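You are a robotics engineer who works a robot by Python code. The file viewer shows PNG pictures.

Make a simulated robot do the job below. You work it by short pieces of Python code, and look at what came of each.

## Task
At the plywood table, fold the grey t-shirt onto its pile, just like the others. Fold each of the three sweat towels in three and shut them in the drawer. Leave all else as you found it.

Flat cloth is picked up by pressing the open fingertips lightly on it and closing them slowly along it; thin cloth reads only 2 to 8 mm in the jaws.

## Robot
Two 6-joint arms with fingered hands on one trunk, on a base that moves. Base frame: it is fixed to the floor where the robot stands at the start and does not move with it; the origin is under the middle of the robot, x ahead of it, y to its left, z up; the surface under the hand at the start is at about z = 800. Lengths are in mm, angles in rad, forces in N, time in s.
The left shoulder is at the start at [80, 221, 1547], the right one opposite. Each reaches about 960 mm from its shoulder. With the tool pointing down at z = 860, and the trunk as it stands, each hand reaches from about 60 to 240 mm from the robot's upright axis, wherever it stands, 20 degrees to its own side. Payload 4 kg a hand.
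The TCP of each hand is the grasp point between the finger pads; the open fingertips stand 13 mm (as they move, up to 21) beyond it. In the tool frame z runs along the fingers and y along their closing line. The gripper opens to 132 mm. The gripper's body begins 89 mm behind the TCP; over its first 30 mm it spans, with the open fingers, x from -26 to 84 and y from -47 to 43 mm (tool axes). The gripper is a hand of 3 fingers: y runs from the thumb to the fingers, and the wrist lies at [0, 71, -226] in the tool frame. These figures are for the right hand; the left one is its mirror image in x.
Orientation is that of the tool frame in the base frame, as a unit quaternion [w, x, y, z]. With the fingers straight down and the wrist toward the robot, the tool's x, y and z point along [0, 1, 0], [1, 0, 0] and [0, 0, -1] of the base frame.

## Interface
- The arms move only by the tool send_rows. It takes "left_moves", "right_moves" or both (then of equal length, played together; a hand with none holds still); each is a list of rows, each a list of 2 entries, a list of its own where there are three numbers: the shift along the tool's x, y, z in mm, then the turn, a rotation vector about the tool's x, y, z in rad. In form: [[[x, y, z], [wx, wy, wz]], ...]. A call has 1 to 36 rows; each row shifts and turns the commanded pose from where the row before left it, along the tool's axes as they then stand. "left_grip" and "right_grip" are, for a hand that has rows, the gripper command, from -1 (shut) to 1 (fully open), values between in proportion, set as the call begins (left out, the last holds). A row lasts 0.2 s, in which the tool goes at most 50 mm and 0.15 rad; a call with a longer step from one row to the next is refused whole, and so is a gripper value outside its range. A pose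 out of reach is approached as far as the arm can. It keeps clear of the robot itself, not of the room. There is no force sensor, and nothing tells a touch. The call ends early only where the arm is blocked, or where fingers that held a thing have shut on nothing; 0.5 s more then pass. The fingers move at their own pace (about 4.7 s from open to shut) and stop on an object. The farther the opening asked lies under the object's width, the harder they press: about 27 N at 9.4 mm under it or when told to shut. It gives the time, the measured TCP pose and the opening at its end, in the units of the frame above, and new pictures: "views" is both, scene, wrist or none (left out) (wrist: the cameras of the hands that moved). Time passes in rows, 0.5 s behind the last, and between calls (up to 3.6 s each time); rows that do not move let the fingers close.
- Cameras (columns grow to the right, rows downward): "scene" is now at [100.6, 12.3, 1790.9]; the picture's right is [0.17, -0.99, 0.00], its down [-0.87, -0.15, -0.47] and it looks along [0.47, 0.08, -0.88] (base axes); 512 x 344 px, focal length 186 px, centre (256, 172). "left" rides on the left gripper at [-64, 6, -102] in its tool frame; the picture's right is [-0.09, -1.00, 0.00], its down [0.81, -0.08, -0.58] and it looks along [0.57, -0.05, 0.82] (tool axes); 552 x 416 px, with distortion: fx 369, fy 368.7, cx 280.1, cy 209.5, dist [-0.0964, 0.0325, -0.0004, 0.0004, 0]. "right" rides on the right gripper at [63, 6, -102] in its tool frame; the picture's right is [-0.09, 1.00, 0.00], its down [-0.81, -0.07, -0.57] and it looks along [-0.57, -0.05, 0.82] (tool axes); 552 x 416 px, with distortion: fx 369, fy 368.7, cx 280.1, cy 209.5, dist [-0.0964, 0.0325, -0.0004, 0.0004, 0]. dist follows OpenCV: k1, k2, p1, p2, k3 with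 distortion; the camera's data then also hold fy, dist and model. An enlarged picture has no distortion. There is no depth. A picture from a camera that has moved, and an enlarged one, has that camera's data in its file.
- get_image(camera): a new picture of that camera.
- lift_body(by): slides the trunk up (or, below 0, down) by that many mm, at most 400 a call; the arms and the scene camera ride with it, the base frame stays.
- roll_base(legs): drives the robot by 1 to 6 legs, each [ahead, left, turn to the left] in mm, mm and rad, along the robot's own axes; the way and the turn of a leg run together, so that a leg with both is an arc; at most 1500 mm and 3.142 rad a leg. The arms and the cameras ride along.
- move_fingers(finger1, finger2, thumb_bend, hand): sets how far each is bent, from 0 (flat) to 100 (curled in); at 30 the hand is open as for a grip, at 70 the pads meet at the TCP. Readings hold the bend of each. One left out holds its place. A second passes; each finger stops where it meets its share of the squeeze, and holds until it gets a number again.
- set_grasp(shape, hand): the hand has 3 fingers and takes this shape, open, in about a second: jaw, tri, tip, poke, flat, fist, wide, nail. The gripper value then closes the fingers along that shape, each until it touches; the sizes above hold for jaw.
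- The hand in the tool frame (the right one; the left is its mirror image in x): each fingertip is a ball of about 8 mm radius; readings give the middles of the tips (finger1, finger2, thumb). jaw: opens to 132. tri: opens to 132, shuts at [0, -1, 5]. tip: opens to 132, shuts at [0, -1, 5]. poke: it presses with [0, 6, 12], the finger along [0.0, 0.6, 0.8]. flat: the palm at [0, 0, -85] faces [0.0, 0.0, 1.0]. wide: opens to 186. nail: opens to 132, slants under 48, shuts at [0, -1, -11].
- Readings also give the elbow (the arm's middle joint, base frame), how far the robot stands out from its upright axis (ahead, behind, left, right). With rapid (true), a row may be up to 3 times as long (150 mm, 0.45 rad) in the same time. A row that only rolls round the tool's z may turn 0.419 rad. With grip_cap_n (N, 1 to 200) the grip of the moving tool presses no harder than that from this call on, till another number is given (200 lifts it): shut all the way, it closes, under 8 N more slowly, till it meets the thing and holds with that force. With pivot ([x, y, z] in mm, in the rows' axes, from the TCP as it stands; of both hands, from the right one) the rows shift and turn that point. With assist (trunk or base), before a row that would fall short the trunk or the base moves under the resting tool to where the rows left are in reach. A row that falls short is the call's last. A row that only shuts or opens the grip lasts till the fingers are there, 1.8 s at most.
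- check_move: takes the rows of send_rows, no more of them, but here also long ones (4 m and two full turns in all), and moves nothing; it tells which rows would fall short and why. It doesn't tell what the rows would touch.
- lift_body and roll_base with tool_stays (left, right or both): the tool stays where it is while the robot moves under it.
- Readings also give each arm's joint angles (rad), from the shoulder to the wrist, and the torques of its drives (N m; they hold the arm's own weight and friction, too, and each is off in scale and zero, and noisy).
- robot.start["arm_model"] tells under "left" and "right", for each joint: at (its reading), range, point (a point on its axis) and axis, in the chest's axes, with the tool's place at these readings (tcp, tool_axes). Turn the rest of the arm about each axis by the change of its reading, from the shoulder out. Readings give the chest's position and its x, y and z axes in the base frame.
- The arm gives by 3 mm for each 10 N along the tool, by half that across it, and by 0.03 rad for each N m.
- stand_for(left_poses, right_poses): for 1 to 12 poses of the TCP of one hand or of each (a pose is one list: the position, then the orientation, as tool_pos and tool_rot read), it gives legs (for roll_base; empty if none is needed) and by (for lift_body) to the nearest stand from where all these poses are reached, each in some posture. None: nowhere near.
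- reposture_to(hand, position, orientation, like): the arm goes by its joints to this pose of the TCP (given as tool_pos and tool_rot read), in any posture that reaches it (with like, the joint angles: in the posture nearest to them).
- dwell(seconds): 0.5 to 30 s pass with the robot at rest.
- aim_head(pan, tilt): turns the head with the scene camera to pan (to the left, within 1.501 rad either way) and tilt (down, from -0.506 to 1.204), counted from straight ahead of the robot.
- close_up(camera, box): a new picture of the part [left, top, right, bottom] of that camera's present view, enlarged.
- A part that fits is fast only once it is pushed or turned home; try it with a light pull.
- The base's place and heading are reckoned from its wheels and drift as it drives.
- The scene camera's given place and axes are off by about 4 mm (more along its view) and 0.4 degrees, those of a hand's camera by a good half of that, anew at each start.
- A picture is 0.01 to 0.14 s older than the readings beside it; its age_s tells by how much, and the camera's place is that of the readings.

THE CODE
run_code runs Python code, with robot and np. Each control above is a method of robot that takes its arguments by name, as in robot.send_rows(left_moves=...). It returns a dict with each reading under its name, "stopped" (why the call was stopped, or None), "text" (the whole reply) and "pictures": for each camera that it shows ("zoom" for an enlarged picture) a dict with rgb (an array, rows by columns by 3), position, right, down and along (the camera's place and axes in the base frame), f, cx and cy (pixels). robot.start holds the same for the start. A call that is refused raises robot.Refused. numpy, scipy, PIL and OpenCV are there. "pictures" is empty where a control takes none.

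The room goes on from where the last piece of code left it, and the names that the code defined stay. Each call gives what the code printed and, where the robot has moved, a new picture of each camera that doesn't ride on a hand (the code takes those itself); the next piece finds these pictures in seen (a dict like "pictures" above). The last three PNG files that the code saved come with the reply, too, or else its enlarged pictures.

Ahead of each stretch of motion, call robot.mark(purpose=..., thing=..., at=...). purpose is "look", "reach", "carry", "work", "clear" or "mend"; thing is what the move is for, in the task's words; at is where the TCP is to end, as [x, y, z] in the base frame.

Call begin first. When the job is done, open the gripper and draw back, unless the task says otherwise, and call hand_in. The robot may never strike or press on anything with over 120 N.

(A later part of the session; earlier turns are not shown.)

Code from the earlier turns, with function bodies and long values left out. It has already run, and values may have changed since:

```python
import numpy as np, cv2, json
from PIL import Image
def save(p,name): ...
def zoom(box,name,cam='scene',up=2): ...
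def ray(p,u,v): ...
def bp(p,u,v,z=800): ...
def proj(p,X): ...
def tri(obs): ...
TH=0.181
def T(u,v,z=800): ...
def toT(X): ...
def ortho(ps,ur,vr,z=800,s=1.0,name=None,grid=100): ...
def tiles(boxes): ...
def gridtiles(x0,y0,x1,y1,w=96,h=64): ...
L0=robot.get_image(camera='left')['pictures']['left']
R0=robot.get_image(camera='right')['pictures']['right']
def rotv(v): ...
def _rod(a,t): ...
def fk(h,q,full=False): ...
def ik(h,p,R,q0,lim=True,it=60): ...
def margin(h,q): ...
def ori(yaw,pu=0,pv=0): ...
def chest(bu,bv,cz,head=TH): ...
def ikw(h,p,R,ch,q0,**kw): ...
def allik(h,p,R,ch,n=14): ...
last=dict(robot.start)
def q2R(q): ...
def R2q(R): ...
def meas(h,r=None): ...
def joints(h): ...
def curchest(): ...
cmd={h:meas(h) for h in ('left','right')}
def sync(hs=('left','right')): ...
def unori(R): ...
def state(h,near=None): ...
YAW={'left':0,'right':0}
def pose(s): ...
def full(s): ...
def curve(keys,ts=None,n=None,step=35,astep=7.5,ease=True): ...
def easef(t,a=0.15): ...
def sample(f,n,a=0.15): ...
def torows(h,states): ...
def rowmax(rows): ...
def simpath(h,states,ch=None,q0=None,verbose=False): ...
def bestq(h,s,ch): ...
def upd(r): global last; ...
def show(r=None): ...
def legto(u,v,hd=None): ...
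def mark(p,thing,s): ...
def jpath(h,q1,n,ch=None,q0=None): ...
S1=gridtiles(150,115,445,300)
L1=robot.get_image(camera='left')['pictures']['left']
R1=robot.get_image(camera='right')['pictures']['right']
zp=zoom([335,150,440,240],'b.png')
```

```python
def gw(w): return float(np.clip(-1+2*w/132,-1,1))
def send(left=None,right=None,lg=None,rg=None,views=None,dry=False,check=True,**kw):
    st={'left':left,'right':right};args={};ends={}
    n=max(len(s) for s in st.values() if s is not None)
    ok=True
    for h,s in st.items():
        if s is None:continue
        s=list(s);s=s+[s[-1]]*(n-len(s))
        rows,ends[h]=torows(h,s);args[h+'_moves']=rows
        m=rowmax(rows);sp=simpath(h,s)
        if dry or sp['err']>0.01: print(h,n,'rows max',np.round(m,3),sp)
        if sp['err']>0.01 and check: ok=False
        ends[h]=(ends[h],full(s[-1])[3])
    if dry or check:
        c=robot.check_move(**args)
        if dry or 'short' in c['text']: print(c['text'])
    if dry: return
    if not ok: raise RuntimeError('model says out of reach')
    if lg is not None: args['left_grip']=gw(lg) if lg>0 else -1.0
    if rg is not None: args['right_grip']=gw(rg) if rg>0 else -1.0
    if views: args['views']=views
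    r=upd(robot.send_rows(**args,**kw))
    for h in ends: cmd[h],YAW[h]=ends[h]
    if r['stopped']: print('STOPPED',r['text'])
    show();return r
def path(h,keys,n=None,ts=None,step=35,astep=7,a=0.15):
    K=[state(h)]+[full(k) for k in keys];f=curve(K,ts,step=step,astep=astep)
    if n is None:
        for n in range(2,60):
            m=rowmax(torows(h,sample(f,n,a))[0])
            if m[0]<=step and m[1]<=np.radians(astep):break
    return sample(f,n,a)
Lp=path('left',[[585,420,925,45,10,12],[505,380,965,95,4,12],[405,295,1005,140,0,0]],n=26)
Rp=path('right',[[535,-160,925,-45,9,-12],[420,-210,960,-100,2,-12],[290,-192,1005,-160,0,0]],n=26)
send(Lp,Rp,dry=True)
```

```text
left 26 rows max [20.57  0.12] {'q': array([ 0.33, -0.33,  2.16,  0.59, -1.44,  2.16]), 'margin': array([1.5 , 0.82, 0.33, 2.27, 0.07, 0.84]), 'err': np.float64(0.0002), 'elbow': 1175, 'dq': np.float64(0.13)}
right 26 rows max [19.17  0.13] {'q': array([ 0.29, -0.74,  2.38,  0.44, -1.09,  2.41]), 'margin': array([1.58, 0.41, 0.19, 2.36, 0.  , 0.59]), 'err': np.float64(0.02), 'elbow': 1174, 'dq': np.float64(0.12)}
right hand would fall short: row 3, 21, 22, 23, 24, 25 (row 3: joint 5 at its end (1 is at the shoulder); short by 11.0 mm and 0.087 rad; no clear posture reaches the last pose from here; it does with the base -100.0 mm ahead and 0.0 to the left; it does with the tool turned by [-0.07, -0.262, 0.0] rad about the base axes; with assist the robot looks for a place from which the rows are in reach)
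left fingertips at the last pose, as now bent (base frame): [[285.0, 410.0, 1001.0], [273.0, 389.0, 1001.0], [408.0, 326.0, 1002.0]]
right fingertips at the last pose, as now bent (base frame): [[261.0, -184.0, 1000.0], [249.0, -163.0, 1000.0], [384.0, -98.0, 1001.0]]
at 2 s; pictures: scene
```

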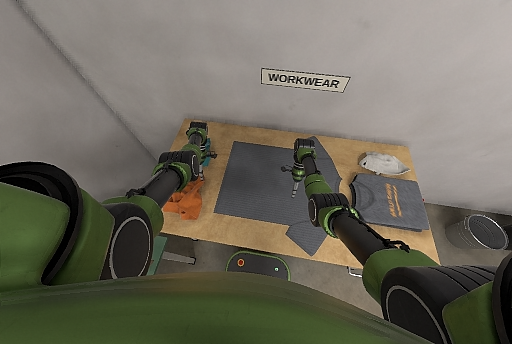

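```python
def probe(h,s,bu=None,bv=None,cz=None):
    b=last['robot x, y, heading'];b0=toT([b[0],b[1],0]);s=full(s).copy()
    if bu is not None:s[0]+=b0[0]-bu
    if bv is not None:s[1]+=b0[1]-bv
    if cz is not None:s[2]+=last['chest position'][2]-cz
    rows,_=torows(h,[s]);t=robot.check_move(**{h+'_moves':rows})['text'].split('\n')[0]
    return t
for bu,cz,yaw in [(30,1400,-160),(30,1450,-160),(30,1547,-160),(30,1450,-135),(30,1450,-120),(30,1450,160),(0,1400,-160),(-30,1400,-160),(-30,1450,-160)]:
    print(bu,cz,yaw,probe('right',[287,-192,815,yaw],bu=bu,cz=cz)[:330])
```

```text
30 1400 -160 right hand would fall short: row 1 (row 1: joint 5 at its end (1 is at the shoulder); short by 317.0 mm and 2.775 rad; no clear posture reaches the last pose from here; it does with the base 100.0 mm ahead and 0.0 to the left; it does with the tool turned by [-0.07, -0.262, 0.0] rad about the base axes; with assist the robot loo
30 1450 -160 right hand would fall short: row 1 (row 1: joint 5 at its end (1 is at the shoulder); short by 311.0 mm and 2.775 rad; no clear posture reaches the last pose from here; it does with the base 100.0 mm ahead and 0.0 to the left; it does with the tool turned by [-0.07, -0.262, 0.0] rad about the base axes; with assist the robot loo
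30 1547 -160 right hand would fall short: row 1 (row 1: joint 5 at its end (1 is at the shoulder); short by 313.0 mm and 2.705 rad; no clear posture reaches the last pose from here; it does with the base 100.0 mm ahead and 0.0 to the left; it does with the tool turned by [-0.07, -0.262, 0.0] rad about the base axes; with assist the robot loo
30 1450 -135 right hand would fall short: row 1 (row 1: joint 5 at its end (1 is at the shoulder); short by 311.0 mm and 2.321 rad; no clear posture reaches the last pose from here; it does with the base 71.0 mm ahead and 71.0 to the left; it does with the tool turned by [-0.157, -0.209, 0.0] rad about the base axes; with assist the robot lo
30 1450 -120 right hand would fall short: row 1 (row 1: joint 5 at its end (1 is at the shoulder); short by 311.0 mm and 2.059 rad; no clear posture reaches the last pose from here; it does with the base 71.0 mm ahead and 71.0 to the left; it does with the tool turned by [-0.244, -0.105, 0.0] rad about the base axes; with assist the robot lo
30 1450 160 right hand would fall short: row 1 (row 1: joint 5 at its end (1 is at the shoulder); short by 311.0 mm and 2.775 rad; another posture of the arm reaches the last pose; with assist the robot looks for a place from which the rows are in reach)
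0 1400 -160 right hand would fall short: row 1 (row 1: joint 5 at its end (1 is at the shoulder); short by 290.0 mm and 2.775 rad; another posture of the arm reaches the last pose; with assist the robot looks for a place from which the rows are in reach)
-30 1400 -160 right hand would fall short: row 1 (row 1: joint 5 at its end (1 is at the shoulder); short by 263.0 mm and 2.775 rad; another posture of the arm reaches the last pose; with assist the robot looks for a place from which the rows are in reach)
-30 1450 -160 right hand would fall short: row 1 (row 1: joint 5 at its end (1 is at the shoulder); short by 254.0 mm and 2.758 rad; another posture of the arm reaches the last pose; with assist the robot looks for a place from which the rows are in reach)
at 2 s; pictures: scene
```

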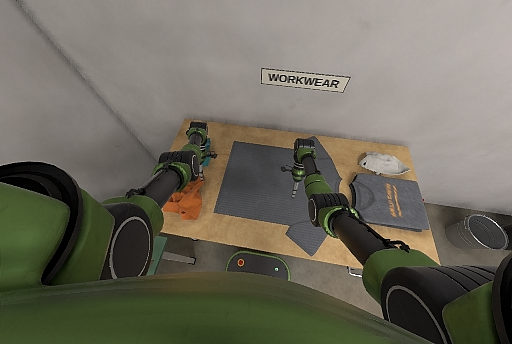

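```python
def chk(h,states):
    rows,_=torows(h,states);return robot.check_move(**{h+'_moves':rows})['text'].split('\n')[0][:260]
for u,v,yaw in [(290,-195,-170),(300,-195,-160),(300,-195,-170),(310,-195,-165),(320,-195,-165)]:
    Rp=path('right',[[570,-115,900,-12,8,-6],[535,-180,915,-45,12,-18],[430,-225,950,-100,4,-16],[u,v,1000,yaw,0,0]],n=26)
    Rp=list(Rp)+[[u,v,960,yaw]]
    print(u,v,yaw,simpath('right',Rp),chk('right',Rp))
```

```text
290 -195 -170 {'q': array([ 0.22, -0.74,  2.25,  0.33, -0.88,  2.62]), 'margin': array([1.62, 0.4 , 0.2 , 2.42, 0.  , 0.34]), 'err': np.float64(0.0002), 'elbow': 1174, 'dq': np.float64(0.13)} right hand would fall short: row 23, 24, 25, 27 (row 23: the arm would meet the robot's body; short by 16.0 mm and 0.122 rad; another posture of the arm reaches the last pose; with assist the robot looks for a place from which the rows are in reach)
300 -195 -160 {'q': array([ 0.29, -0.69,  2.23,  0.47, -1.  ,  2.36]), 'margin': array([1.58, 0.45, 0.21, 2.39, 0.  , 0.59]), 'err': np.float64(0.0002), 'elbow': 1173, 'dq': np.float64(0.12)} right hand would fall short: row 22, 23, 24, 25, 27 (row 22: the arm would meet the robot's body; short by 18.0 mm and 0.14 rad; no clear posture reaches the last pose from here; it does with the base -71.0 mm ahead and 71.0 to the left; it does with the tool 
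300 -195 -170 {'q': array([ 0.2 , -0.71,  2.24,  0.31, -0.89,  2.65]), 'margin': array([1.63, 0.43, 0.21, 2.42, 0.  , 0.32]), 'err': np.float64(0.0002), 'elbow': 1174, 'dq': np.float64(0.14)} every row is in reach
310 -195 -165 {'q': array([ 0.23, -0.67,  2.22,  0.38, -0.95,  2.52]), 'margin': array([1.62, 0.47, 0.22, 2.41, 0.  , 0.43]), 'err': np.float64(0.0002), 'elbow': 1175, 'dq': np.float64(0.12)} every row is in reach
320 -195 -165 {'q': array([ 0.21, -0.65,  2.21,  0.37, -0.96,  2.55]), 'margin': array([1.63, 0.5 , 0.23, 2.41, 0.  , 0.41]), 'err': np.float64(0.0002), 'elbow': 1175, 'dq': np.float64(0.13)} every row is in reach
at 2 s; pictures: scene
```

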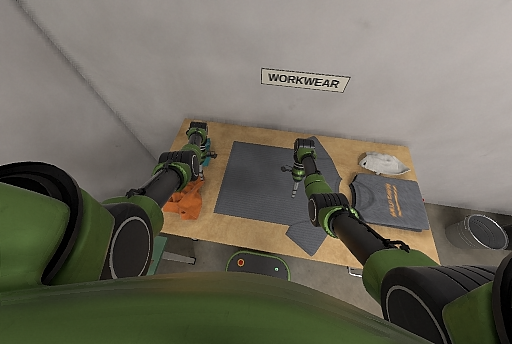

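```python
Lp=path('left',[[585,420,925,45,10,12],[505,380,965,95,4,12],[405,295,1000,140,0,0]],n=26)
Rp=path('right',[[570,-115,900,-12,8,-6],[535,-180,915,-45,12,-18],[430,-225,950,-100,4,-16],[300,-198,1000,-171,0,0]],n=26)
print(chk('left',Lp),chk('right',Rp))
mark('reach','grey t-shirt',[300,-198,815])
r=send(Lp,Rp,lg=46,rg=46)
r=upd(robot.lift_body(by=-140));sync();show()
print(last['left_fingertips'],last['right_fingertips'],last['left_bend'])
def hands(name='h.png',hs=('left','right')):
    P={h:robot.get_image(camera=h)['pictures'][h] for h in hs}
    Image.fromarray(np.hstack([P[h]['rgb'] for h in hs])).save(name);return P
H2=hands()
```

```text
every row is in reach right hand would fall short: row 23, 24, 25 (row 23: the arm would meet the robot's body; short by 6.0 mm and 0.052 rad; another posture of the arm reaches the last pose; with assist the robot looks for a place from which the rows are in reach)
right hand would fall short: row 23, 24, 25 (row 23: the arm would meet the robot's body; short by 6.0 mm and 0.052 rad; another posture of the arm reaches the last pose; with assist the robot looks for a place from which the rows are in reach)
left fingertips at the last pose, as now bent (base frame): [[285.0, 410.0, 996.0], [273.0, 389.0, 996.0], [408.0, 326.0, 998.0]]
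right fingertips at the last pose, as now bent (base frame): [[264.0, -176.0, 995.0], [256.0, -153.0, 995.0], [400.0, -115.0, 996.0]]
left T [420.3 312.4 996.  132.8   0.5   2.7] err [15.3 17.4 -4. ] w 46.1 q [ 0.35 -0.28  2.1   0.59 -1.5   2.02]
right T [ 320.1 -208.4  991.6 -159.2    0.4   -4. ] err [ 20.1 -10.4  -8.4] w 44.8 q [ 0.25 -0.65  2.31  0.37 -1.08  2.42]
base [30. 37.] -0.008 cz 1547.3 t 8.0 stopped None
left T [419.9 312.6 989.1 132.8   0.5   2.7] err [0. 0. 0.] w 46.1 q [ 0.35 -0.28  2.1   0.59 -1.5   2.01]
right T [ 319.5 -208.4  985.3 -159.2    0.4   -4. ] err [0. 0. 0.] w 44.8 q [ 0.26 -0.65  2.31  0.37 -1.08  2.42]
base [30. 37.] -0.008 cz 1540.6 t 8.8 stopped None
[[-10.9, 31.0, 5.8], [12.2, 30.9, 5.3], [0.0, -31.8, 4.6]] [[12.4, 29.7, 5.4], [-12.4, 30.0, 4.9], [0.6, -32.0, 4.4]] [56.0, 56.0, 56.0]
at 9 s; pictures: scene, h.png
```

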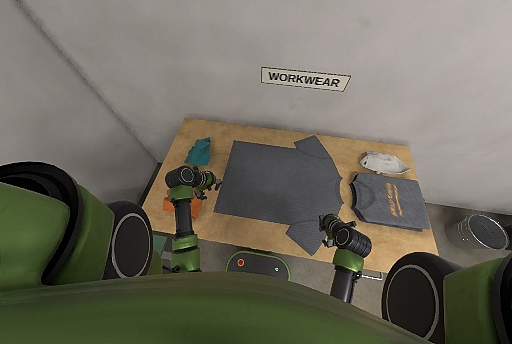

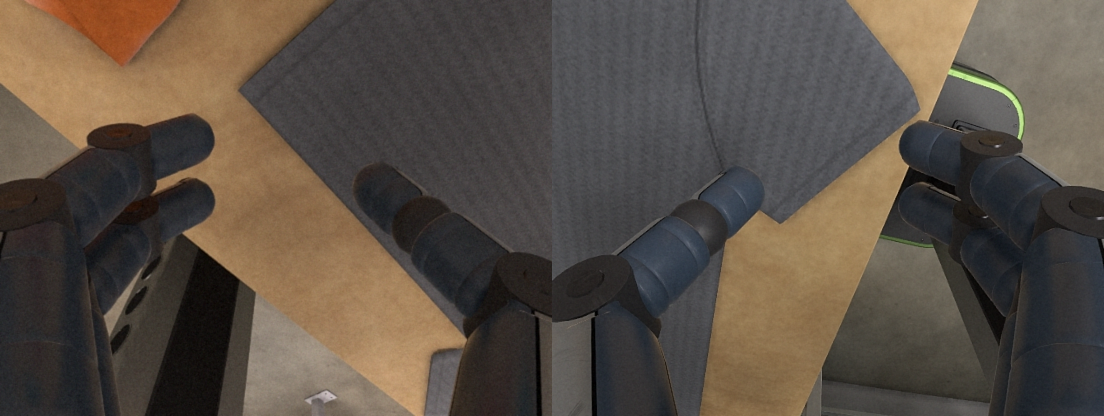

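```python
print(r['text'])
S2=gridtiles(140,110,445,300)
ortho(S2,(150,1100),(-850,750),s=0.9,name='a.png');
```

```text
clock: 8.8
left_tool_pos: [356.8, 383.1, 989.1]
left_tool_rot: [0.011, -0.447, 0.894, 0.021]
left_grip_width: 46.1
left_shape: jaw
left_bend: [56.0, 56.0, 56.0]
left_fingertips: [[-10.9, 31.0, 5.8], [12.2, 30.9, 5.3], [0.0, -31.8, 4.6]]
left_joint angles: [0.347, -0.278, 0.0, 2.096, 0.595, -1.501, 2.014]
left_joint torques: [0.57, 2.65, 1.03, 8.27, 0.72, 0.45, -0.46]
left_elbow: [5.0, 243.0, 1170.0]
right_tool_pos: [351.8, -147.5, 985.3]
right_tool_rot: [0.025, 0.87, -0.491, 0.025]
right_grip_width: 44.8
right_shape: jaw
right_bend: [56.0, 56.0, 56.0]
right_fingertips: [[12.4, 29.7, 5.4], [-12.4, 30.0, 4.9], [0.6, -32.0, 4.4]]
right_joint angles: [0.255, -0.653, 0.0, 2.311, 0.374, -1.08, 2.419]
right_joint torques: [0.33, -3.42, -0.51, 7.28, 0.31, 0.43, -0.22]
right_elbow: [-56.0, -143.0, 1220.0]
right hand out of reach, approached as far as the arm can: row 1 (row 1: the arm would meet the robot's body; short by 133.0 mm and 0.0 rad)
trunk travel left (down, up): [-793.0, 47.0]
robot x, y, heading: [23.1, 42.0, 0.173]
stands out: [460.0, 290.0, 380.0, 330.0]
chest position: [23.2, 45.3, 1540.6]
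chest axes: [[0.984, 0.1779, -0.0005], [-0.1779, 0.984, -0.0002], [0.0005, 0.0003, 1.0]]
head pan, tilt: [0.169, 1.073]
at 9 s; pictures: a.png
```

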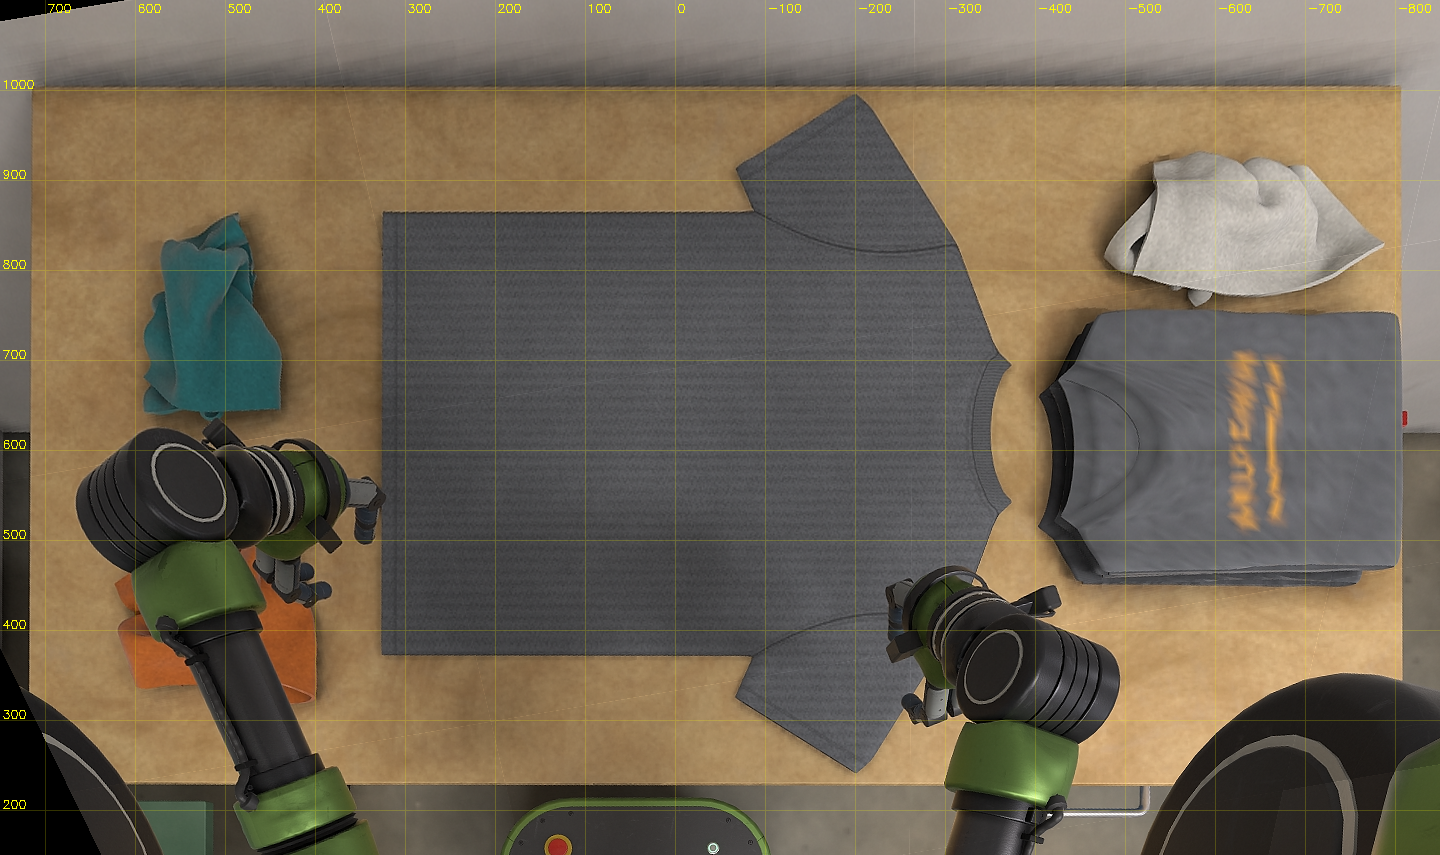

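```python
def send(left=None,right=None,lg=None,rg=None,views=None,dry=False,check=True,quiet=False,**kw):
    st={'left':left,'right':right};args={};ends={}
    n=max(len(s) for s in st.values() if s is not None)
    ok=True
    for h,s in st.items():
        if s is None:continue
        s=list(s);s=s+[s[-1]]*(n-len(s))
        rows,e=torows(h,s);args[h+'_moves']=rows;ends[h]=(e,full(s[-1])[3])
        if dry: print(h,n,'rows max',np.round(rowmax(rows),3),simpath(h,s))
    if dry or check:
        c=robot.check_move(**args)['text'];bad='short' in c
        if dry or bad: print('\n'.join(l[:400] for l in c.split('\n') if 'fingertips' not in l))
        if bad and not dry: raise RuntimeError('would fall short')
    if dry: return
    if lg is not None: args['left_grip']=gw(lg)
    if rg is not None: args['right_grip']=gw(rg)
    if views: args['views']=views
    r=upd(robot.send_rows(**args,**kw))
    for h in ends: cmd[h],YAW[h]=ends[h]
    extra=[l for l in r['text'].split('\n') if l.split(':')[0] not in r]
    if r['stopped'] or extra: print('NOTE',r['stopped'],extra)
    if not quiet: show()
    return r
def lift(by,**kw):
    r=upd(robot.lift_body(by=by,**kw));extra=[l for l in r['text'].split('\n') if l.split(':')[0] not in r]
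    if r['stopped'] or extra: print('NOTE',r['stopped'],extra)
    sync();show();return r
def roll(legs,**kw):
    r=upd(robot.roll_base(legs=legs,**kw));extra=[l for l in r['text'].split('\n') if l.split(':')[0] not in r]
    if r['stopped'] or extra: print('NOTE',r['stopped'],extra)
    sync();show();return r
Lp=path('left',[[402,297,985,138]],n=4);Rp=path('right',[[303,-188,985,-174]],n=4)
send(Lp,Rp,dry=True)
send(Lp,Rp)
lift(-135);
H3=hands()
```

```text
left 4 rows max [7.1  0.03] {'q': array([ 0.34, -0.33,  2.12,  0.6 , -1.43,  2.1 ]), 'margin': array([1.52, 0.82, 0.45, 2.26, 0.52, 0.9 ]), 'err': np.float64(0.0002), 'elbow': 1000000000, 'dq': np.float64(0.02)}
right 4 rows max [7.72 0.08] {'q': array([ 0.11, -0.71,  2.33,  0.17, -0.94,  2.88]), 'margin': array([1.65, 0.44, 0.24, 2.53, 0.96, 0.13]), 'err': np.float64(0.0001), 'elbow': 1000000000, 'dq': np.float64(0.14)}
every row is in reach
left T [402.2 296.7 984.8 138.    0.2   0.2] err [ 0.2 -0.3 -0.2] w 46.1 q [ 0.33 -0.34  2.13  0.6  -1.42  2.1 ]
right T [ 303.3 -187.5  985.3 -174.1    0.     0.2] err [0.3 0.5 0.3] w 44.8 q [ 0.12 -0.72  2.33  0.18 -0.94  2.87]
base [30. 37.] -0.008 cz 1540.7 t 10.6 stopped None
left T [403.  297.1 850.7 138.    0.3   0.3] err [0. 0. 0.] w 46.1 q [ 0.34 -0.34  2.13  0.6  -1.43  2.1 ]
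right T [ 303.7 -187.4  850.3 -174.1    0.     0.2] err [0. 0. 0.] w 44.8 q [ 0.12 -0.72  2.34  0.18 -0.94  2.87]
base [30. 37.] -0.008 cz 1405.0 t 12.7 stopped None
at 13 s; pictures: scene, h.png
```

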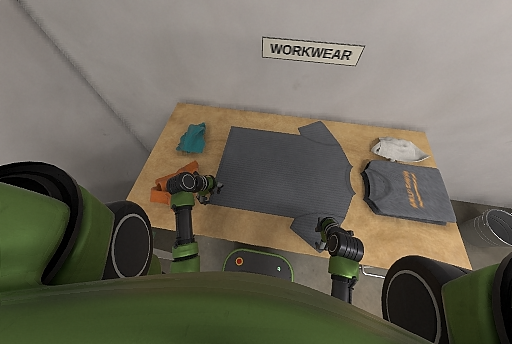

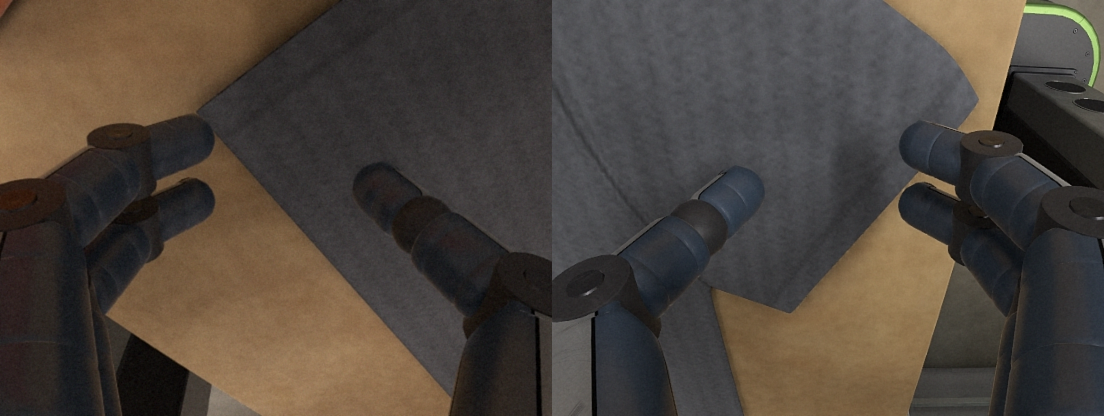

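```python
for nm,obs in dict(hem=[(H2['left'],238,92),(H3['left'],197,110)],slc=[(H2['right'],227,223),(H3['right'],237,313)],tip=[(H2['right'],368,107),(H3['right'],427,100)]).items():
    X,e=tri(obs);print(nm,toT(X).round(1),e,toT(bp(*obs[1],803)).round(1))
def tips(h):
    p,R=meas(h);return np.array([toT(p+R@np.array(t)) for t in last[h+'_fingertips']])
print(tips('left'),tips('right'))
print(last['left_joint torques'],last['right_joint torques'])
```

```text
hem [376.4 323.7 791.5] [array([-0.7, -0.4]), array([1.3, 0.9])] [380.8 326.1 803. ]
slc [328.9 -70.4 806.1] [array([0.5, 0.3]), array([-0.9, -0.4])] [328.9 -66.3 803. ]
tip [ 249.4 -209.1  821.6] [array([-0.4,  0.1]), array([ 0.7, -0.4])] [ 241.9 -202.8  803. ]
[[387.23 325.98 845.  ]
 [371.86 308.73 845.33]
 [426.63 275.88 846.08]] [[ 275.45 -202.8   844.85]
 [ 272.61 -178.17  845.42]
 [ 335.61 -184.74  845.91]]
[0.37, 1.59, 0.99, 8.24, 0.64, 0.37, -0.38] [0.13, -3.43, -0.57, 7.6, 0.09, 0.45, -0.17]
at 13 s; pictures: none, as the robot has not moved
```

```python
def tq(): print('   tq',last['left_joint torques'],last['right_joint torques'],'\n   tipz',tips('left')[:,2],tips('right')[:,2],last['left_bend'],last['right_bend'])
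send(path('left',[[414,290,819,138]],n=4),path('right',[[303,-190,819,-174]],n=4));tq()
send([[414,290,815.5,138]],[[303,-190,815.5,-174]]);tq()
H4=hands()
```

```text
left T [414.  289.5 818.2 138.   -0.4  -0.4] err [-0.  -0.5 -0.8] w 46.1 q [ 0.3  -0.32  2.02  0.6  -1.35  2.09]
right T [ 302.7 -189.9  818.7 -174.1   -0.1    0.1] err [-0.3  0.1 -0.3] w 44.8 q [ 0.13 -0.71  2.24  0.21 -0.86  2.82]
base [30. 37.] -0.008 cz 1405.2 t 14.2 stopped None
   tq [0.77, 1.08, 1.12, 8.74, 0.73, 0.45, -0.41] [0.65, -3.7, -0.51, 7.45, 0.07, 0.7, -0.24] 
   tipz [812.32 813.02 813.59] [813.32 813.86 814.26] [56.0, 56.0, 56.0] [56.0, 56.0, 56.0]
left T [413.5 289.6 815.9 138.1  -0.3  -0.3] err [-0.5 -0.4  0.4] w 46.1 q [ 0.3  -0.32  2.01  0.6  -1.34  2.08]
right T [ 302.8 -189.8  816.4 -174.1   -0.1    0.1] err [-0.2  0.2  0.9] w 44.9 q [ 0.13 -0.71  2.23  0.21 -0.85  2.82]
base [30. 37.] -0.008 cz 1405.3 t 14.8 stopped None
   tq [0.01, 1.05, 1.07, 7.61, 0.62, 0.31, -0.38] [-0.08, -3.42, -0.93, 6.78, 0.13, 0.59, -0.21] 
   tipz [810.   810.67 811.32] [811.02 811.76 811.96] [56.0, 56.0, 56.0] [56.0, 56.0, 56.0]
at 15 s; pictures: scene, h.png
```

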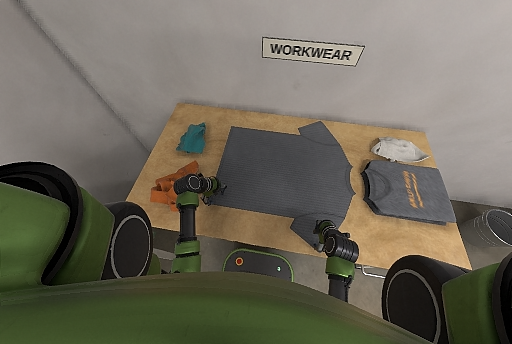

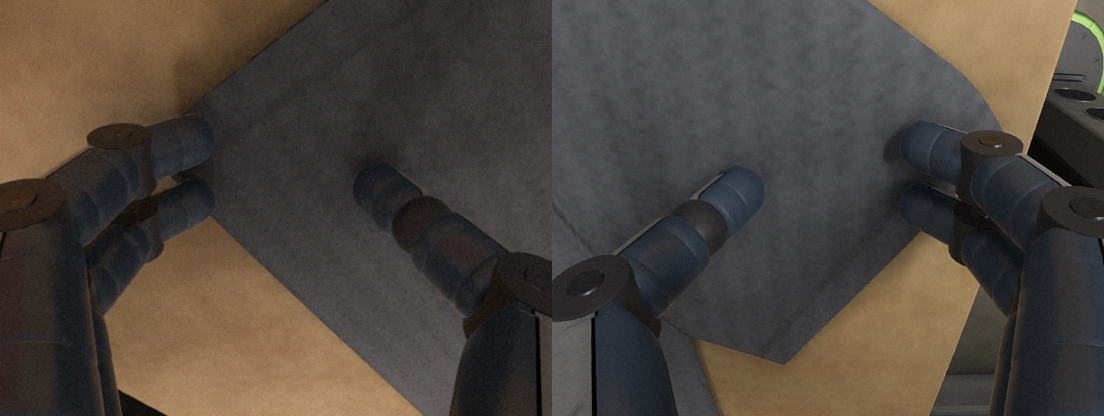

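```python
def pinchrows(h,z,drift,n=7,hold=3):
    s=state(h);y=np.radians(s[3]);d=np.array([np.cos(y),np.sin(y)])
    out=[]
    for i in range(n+hold):
        t=min(1,(i+1)/n);k=s.copy();k[:2]-=d*drift*t;k[2]=z;out.append(k)
    return out
mark('work','grey t-shirt',[320,-188,814])
send(pinchrows('left',814,16),pinchrows('right',814,16),lg=0,rg=0);tq()
H5=hands()
```

```text
left T [425.5 278.8 816.3 138.   -0.2  -0.4] err [-0.4 -0.5  2.3] w 0.0 q [ 0.25 -0.29  2.    0.59 -1.31  2.13]
right T [ 319.8 -188.1  816.6 -174.1    0.3    0.1] err [0.8 0.2 2.6] w 0.0 q [ 0.11 -0.67  2.21  0.18 -0.87  2.86]
base [30. 37.] -0.006 cz 1405.2 t 17.4 stopped None
   tq [0.55, -0.52, 1.15, 6.01, 0.43, 0.3, -0.43] [0.35, -4.53, -0.75, 4.54, -0.09, -0.15, -0.29] 
   tipz [809.59 809.39 811.42] [810.85 811.79 811.35] [71.0, 71.0, 70.0] [71.0, 71.0, 70.0]
at 17 s; pictures: scene, h.png
```

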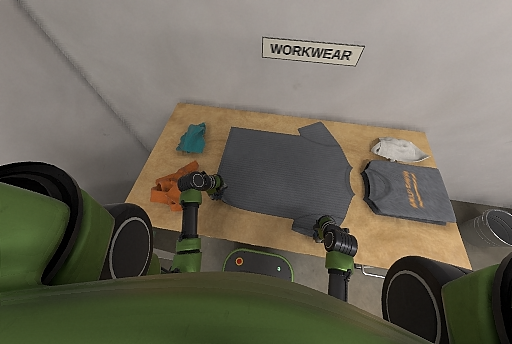

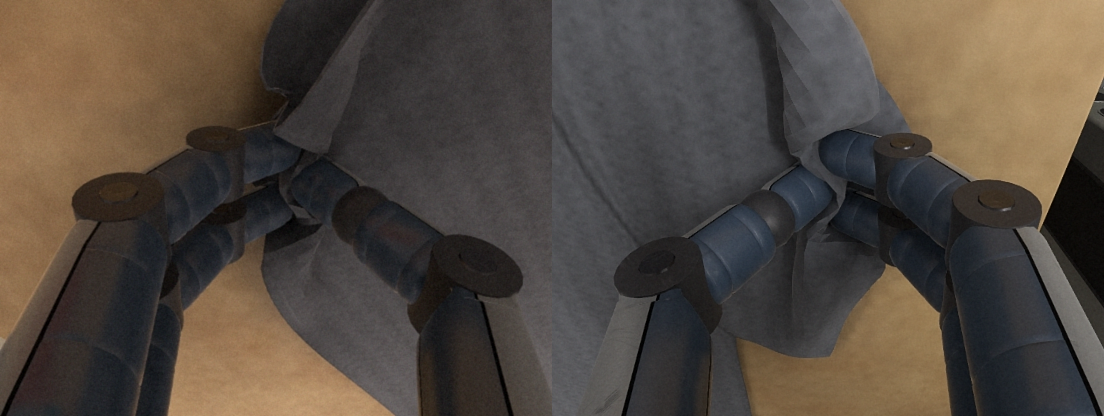

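```python
mark('work','grey t-shirt',[635,-190,845])
Lp=path('left',[[434,279,845,140],[475,279,882,150],[520,279,880,160,-8]],n=14,ts=[0,1,2.2,3.2])
Rp=path('right',[[345,-188,880,-172],[450,-188,965,-167],[570,-188,940,-163,-8]],n=14,ts=[0,1,2.2,3.2])
send(Lp,Rp)
H6=hands()
def top(name='a.png',ur=(200,1020),vr=(-450,450),z=803,s=1.1,grid=100):
    p=robot.get_image(camera='scene')['pictures']['scene']
    c=proj(p,np.array([T(u,v,z) for u in ur for v in vr]))
    x0,y0=np.clip(c.min(0),0,[416,280]);x1,y1=np.clip(c.max(0),0,[512,344])
    S=gridtiles(int(x0),int(y0),int(x1),int(y1));ortho(S,ur,vr,z=z,s=s,name=name,grid=grid);return S
S=top()
```

```text
left T [520.3 278.5 878.4 159.9  -8.3  -0.1] err [ 0.3 -0.5 -1.6] w 0.0 q [ 0.12  0.01  1.91  0.28 -1.43  2.73]
right T [ 570.2 -187.9  939.3 -163.1   -8.    -0.1] err [ 0.2  0.1 -0.7] w 0.0 q [ 0.06  0.18  1.89  0.22 -1.54  2.85]
base [30. 37.] -0.008 cz 1405.2 t 20.9 stopped None
at 21 s; pictures: scene, h.png, a.png
```

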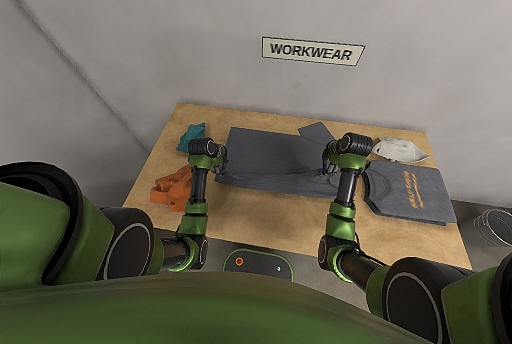

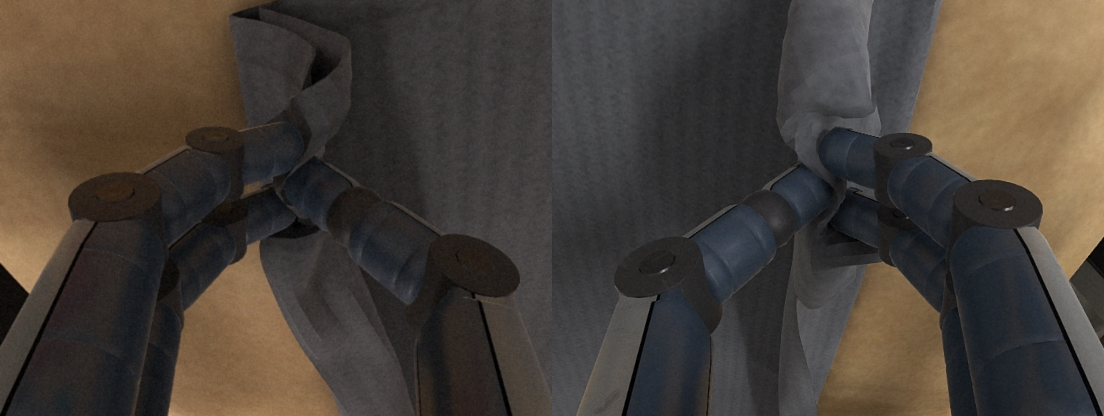

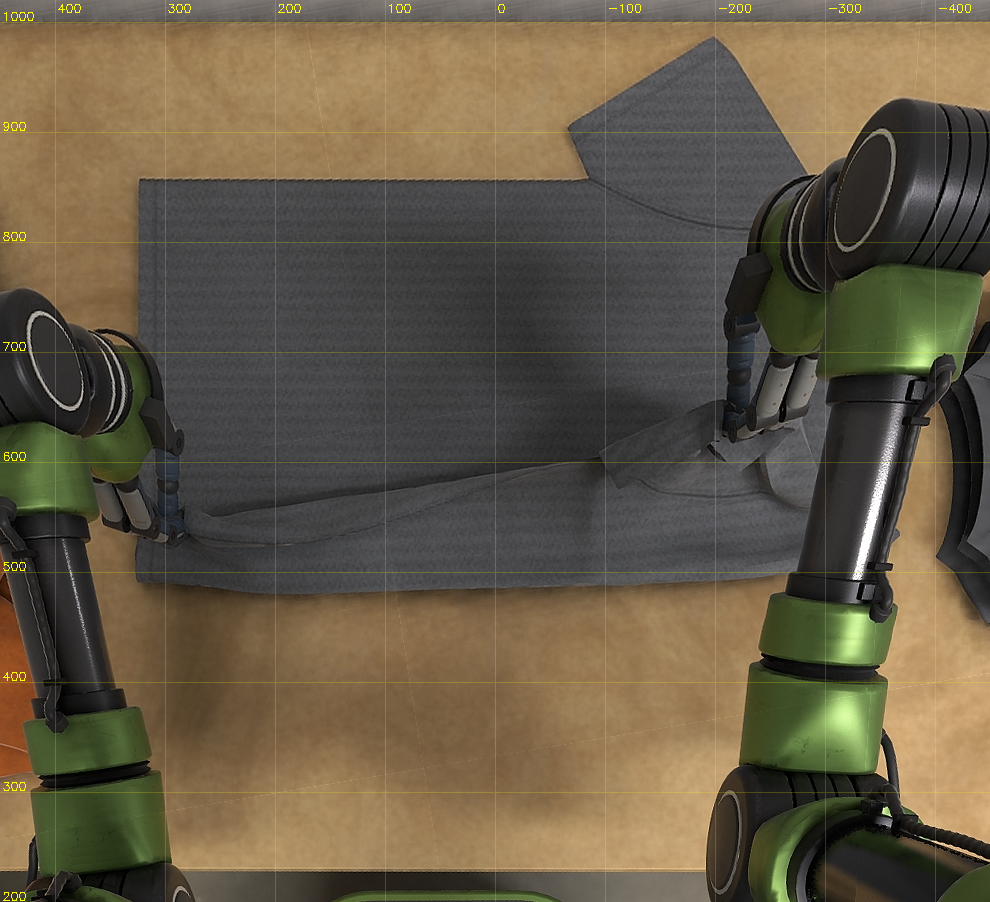

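```python
Lp=path('left',[[535,280,860,162,-15],[542,281,834,164,-20]],n=8)
Rp=path('right',[[610,-188,895,-162,-14],[632,-188,838,-162,-18]],n=8)
send(Lp,Rp)
H7=hands();S=top()
```

```text
left T [541.9 280.1 832.4 163.9 -20.3  -0.3] err [-0.1 -0.9 -1.6] w 0.0 q [ 0.09  0.17  1.59  0.21 -1.45  2.81]
right T [ 632.7 -187.8  837.8 -162.   -17.9   -0.1] err [ 0.7  0.2 -0.2] w 0.0 q [ 0.05  0.4   1.28  0.22 -1.33  2.79]
base [30. 37.] -0.008 cz 1405.2 t 23.4 stopped None
at 24 s; pictures: scene, h.png, a.png
```

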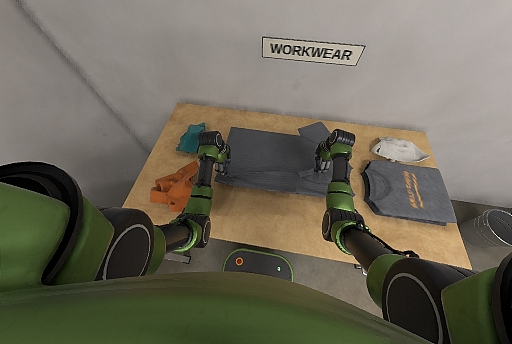

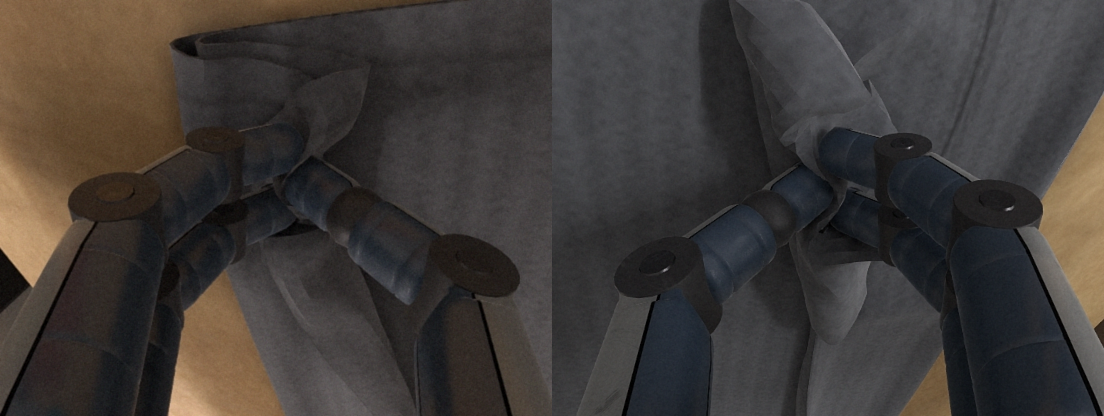

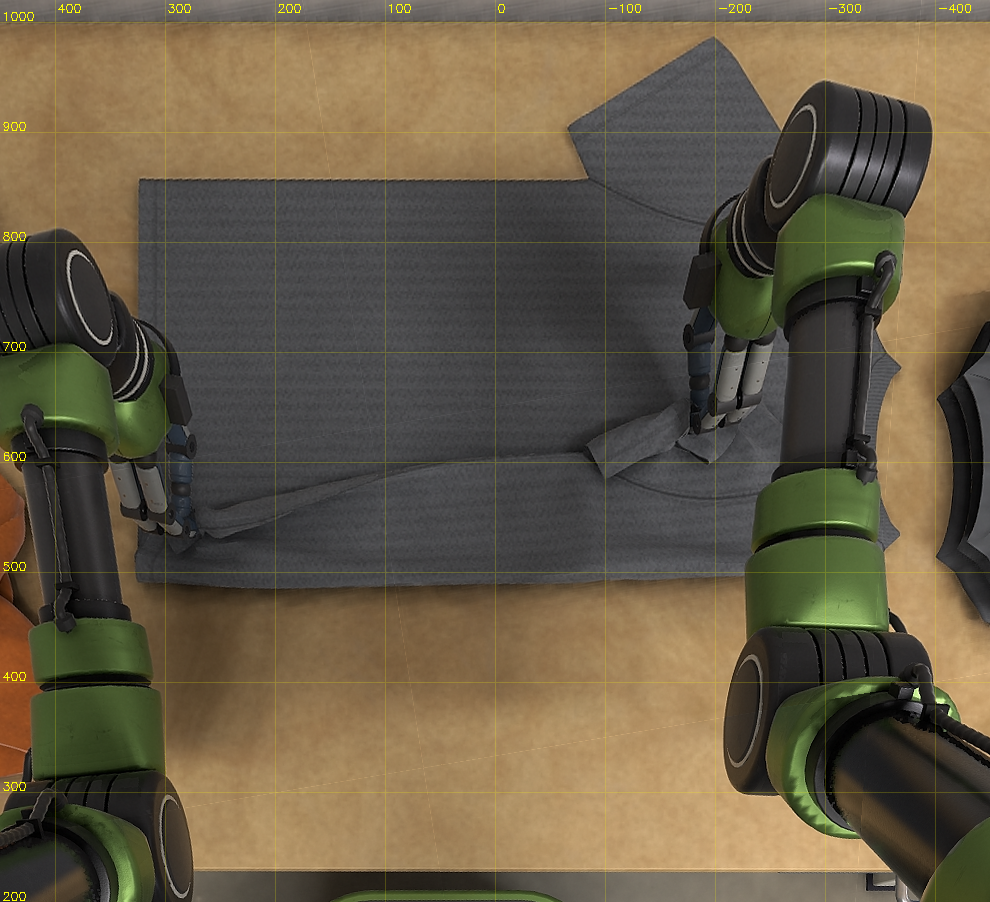

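```python
mark('clear','grey t-shirt',[740,-195,870])
Lp=path('left',[[548,284,828,163,-3],[575,295,824,162,5],[615,312,824,162,5],[640,315,865,162,0]],n=17,ts=[0,4,8,13,17],a=0.08)
Rp=path('right',[[642,-188,829,-162,-3],[680,-190,824,-162,5],[735,-192,824,-162,5],[745,-192,868,-162,5]],n=17,ts=[0,4,8,13,17],a=0.08)
send(Lp,Rp,lg=36,rg=36)
H8=hands();S=top()
```

```text
left T [639.9 314.7 863.1 161.9  -0.2  -0.1] err [-0.1 -0.3 -1.9] w 35.8 q [ 0.17  0.24  1.57  0.33 -1.18  2.63]
right T [ 745.5 -191.8  867.2 -161.9    5.     0.1] err [ 0.5  0.2 -0.8] w 35.7 q [ 0.06  0.47  1.21  0.3  -0.95  2.68]
base [30. 37.] -0.008 cz 1405.2 t 28.8 stopped None
at 29 s; pictures: scene, h.png, a.png
```

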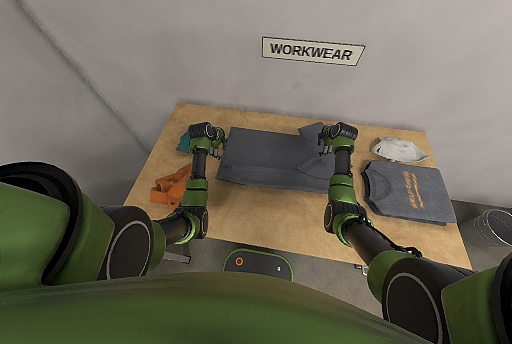

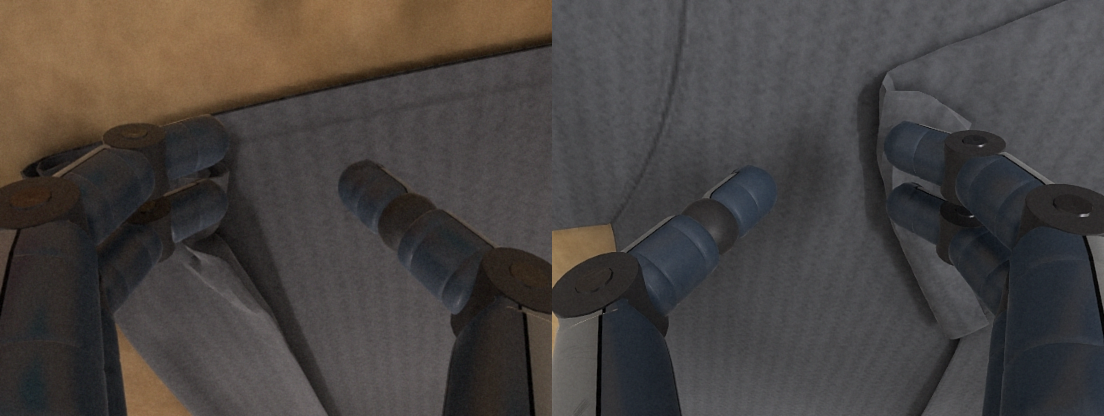

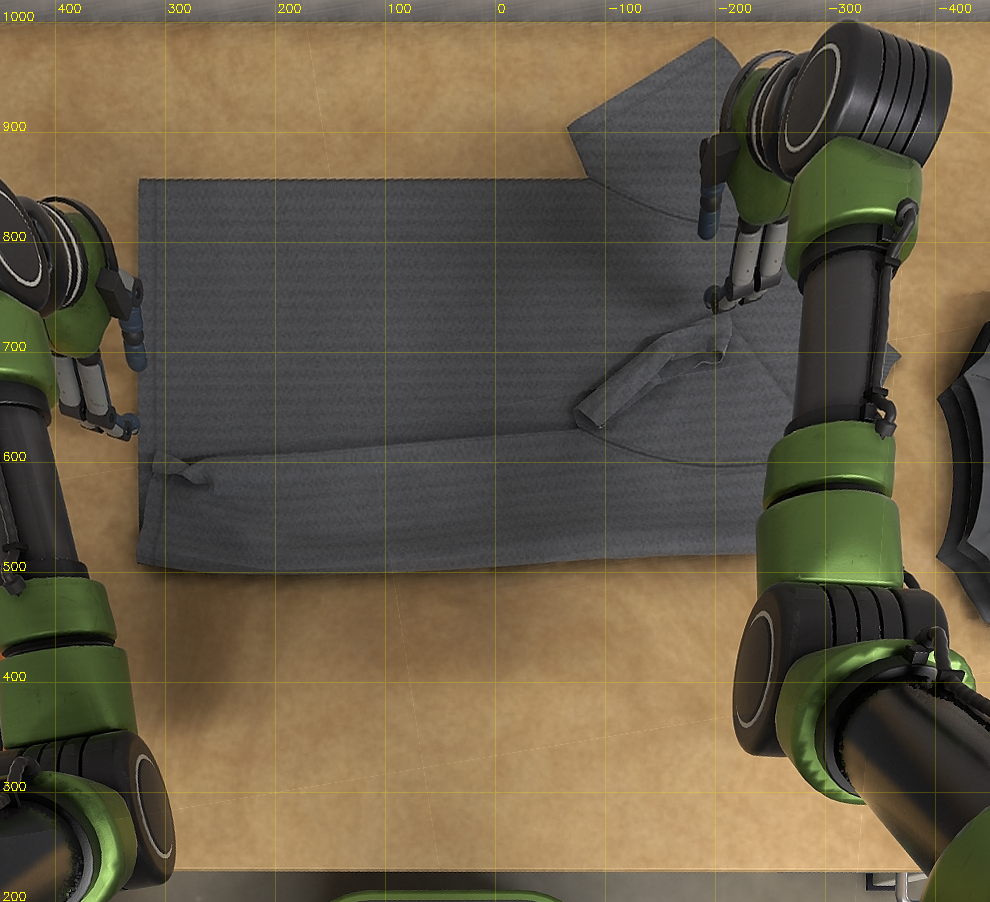

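```python
def zat(s,half=32,name=None,up=2,marks=()):
    p=robot.get_image(camera='scene')['pictures']['scene'];c=proj(p,T(*s))
    w=half*1.5;x0=int(np.clip(c[0]-w,0,512-2*w));y0=int(np.clip(c[1]-half,0,344-2*half))
    z=robot.close_up(camera='scene',box=[x0,y0,int(x0+2*w),int(y0+2*half)])['pictures']['zoom']
    if name:
        im=cv2.resize(z['rgb'],None,fx=up,fy=up,interpolation=cv2.INTER_LANCZOS4)
        for m in marks:
            q=(proj(z,T(*m))+0.5)*up-0.5;cv2.circle(im,(int(round(q[0])),int(round(q[1]))),3,(255,0,0),-1)
        Image.fromarray(im).save(name)
    return z
zl=zat([600,300,810],29,'a.png',marks=tips('left'));zr=zat([700,-170,810],29,'b.png',marks=tips('right'))
print(tips('left'),tips('right'))
```

```text
[[618.95 333.67 858.13]
 [611.4  311.52 858.1 ]
 [666.02 306.43 858.73]] [[ 725.28 -211.15  859.69]
 [ 717.67 -188.84  858.37]
 [ 772.08 -183.46  865.6 ]]
at 29 s; pictures: a.png, b.png
```

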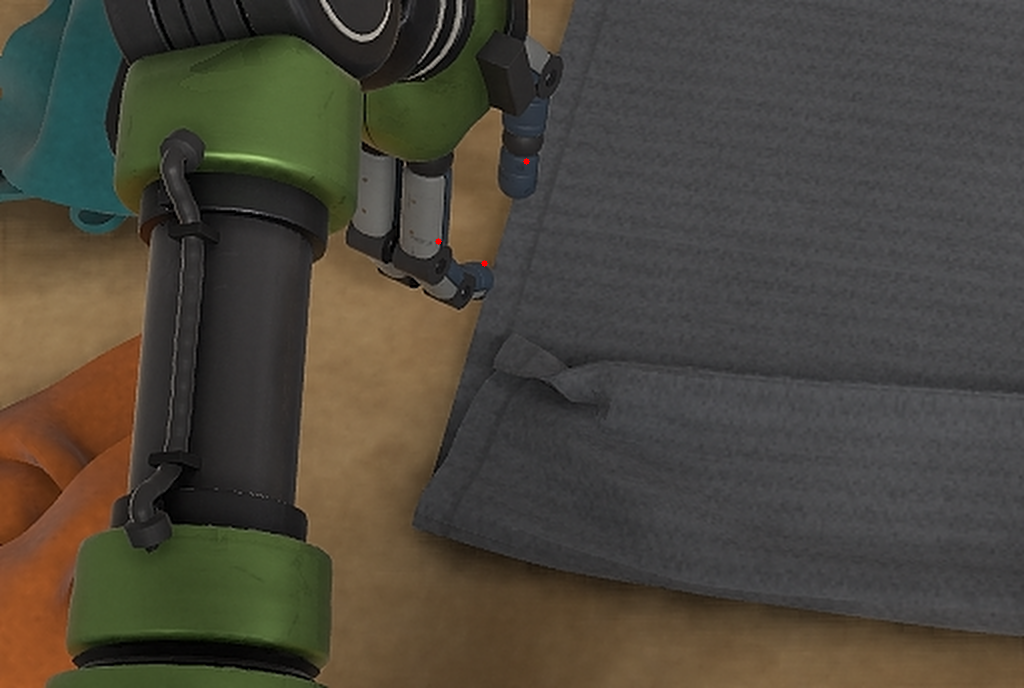

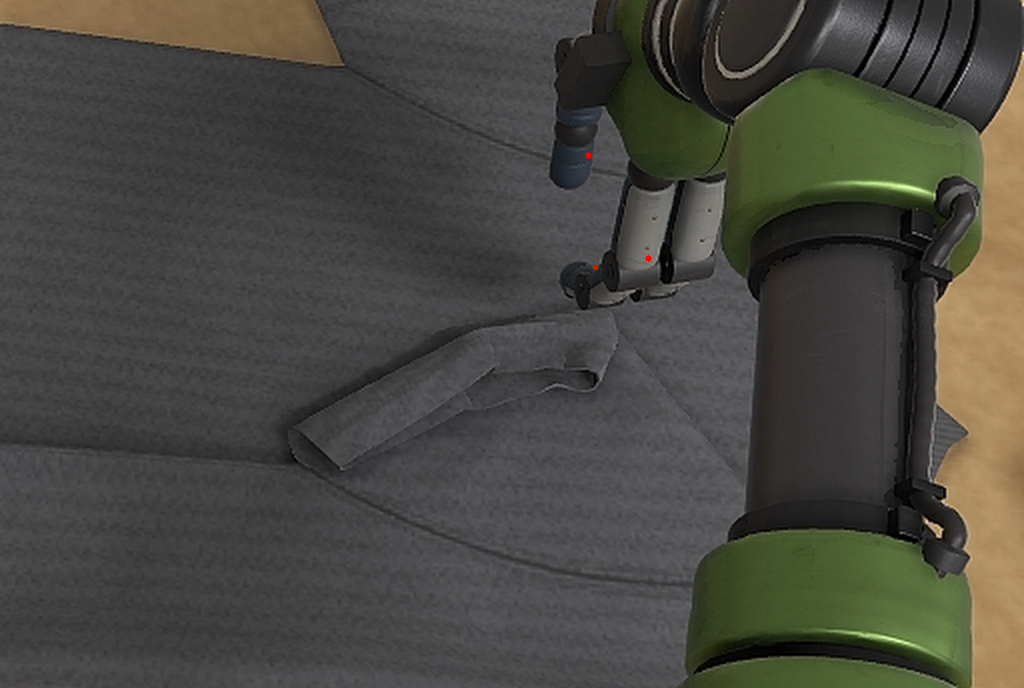

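```python
from scipy.optimize import least_squares
CAL=np.zeros(6)
def fix(p,c=None):
    c=CAL if c is None else c
    if p.get('fixed') and c is CAL: return p
    raw=p.get('raw',p);A=np.stack([raw['right'],raw['down'],raw['along']],1);B=A@rotv(c[:3])
    return {**p,'raw':raw,'fixed':True,'position':raw['position']+A@c[3:],'right':B[:,0],'down':B[:,1],'along':B[:,2]}
tl,tr_=tips('left'),tips('right')
OBS=[(zl,T(*tl[2]),(517,180)),(zl,T(*tl[1]),(476,281)),(zr,T(*tr_[2]),(568,170)),(zr,T(*tr_[1]),(577,280))]
OBS=[(p,X,(np.array(uv)+.5)/2-.5) for p,X,uv in OBS]
def calres(c): return np.r_[np.concatenate([(proj(fix(p,c),X)-uv)/p['f']*800/1.2 for p,X,uv in OBS]),c[:3]/0.007,c[3:]/[4,4,6]]
sol=least_squares(calres,np.zeros(6),x_scale=[.01]*3+[4]*3);CAL=sol.x;print(CAL*[57.3,57.3,57.3,1,1,1],sol.fun.round(1))
def tiles(boxes): return [fix(robot.close_up(camera='scene',box=b)['pictures']['zoom']) for b in boxes]
def zat(s,half=32,name=None,up=2,marks=()):
    p=robot.get_image(camera='scene')['pictures']['scene'];c=proj(p,T(*s))
    w=half*1.5;x0=int(np.clip(c[0]-w,0,512-2*w));y0=int(np.clip(c[1]-half,0,344-2*half))
    z=tiles([[x0,y0,int(x0+2*w),int(y0+2*half)]])[0]
    if name:
        im=cv2.resize(z['rgb'],None,fx=up,fy=up,interpolation=cv2.INTER_LANCZOS4)
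        for m in marks:
            q=(proj(z,T(*m))+0.5)*up-0.5;cv2.circle(im,(int(round(q[0])),int(round(q[1]))),3,(255,0,0),-1)
        Image.fromarray(im).save(name)
    return z
S=top(ur=(400,1020),vr=(-420,400),s=1.6,z=805,grid=50)
ortho([fix(p) for p in S2],(150,1100),(-850,750),z=803,s=0.9,name='b.png');
```

```text
[ 0.3   0.23  0.25  0.86 -1.4  -6.33] [-0.1 -0.2 -0.3 -0.1  0.5 -0.   0.   0.2  0.8  0.6  0.6  0.2 -0.3 -1.1]
at 29 s; pictures: a.png, b.png
```

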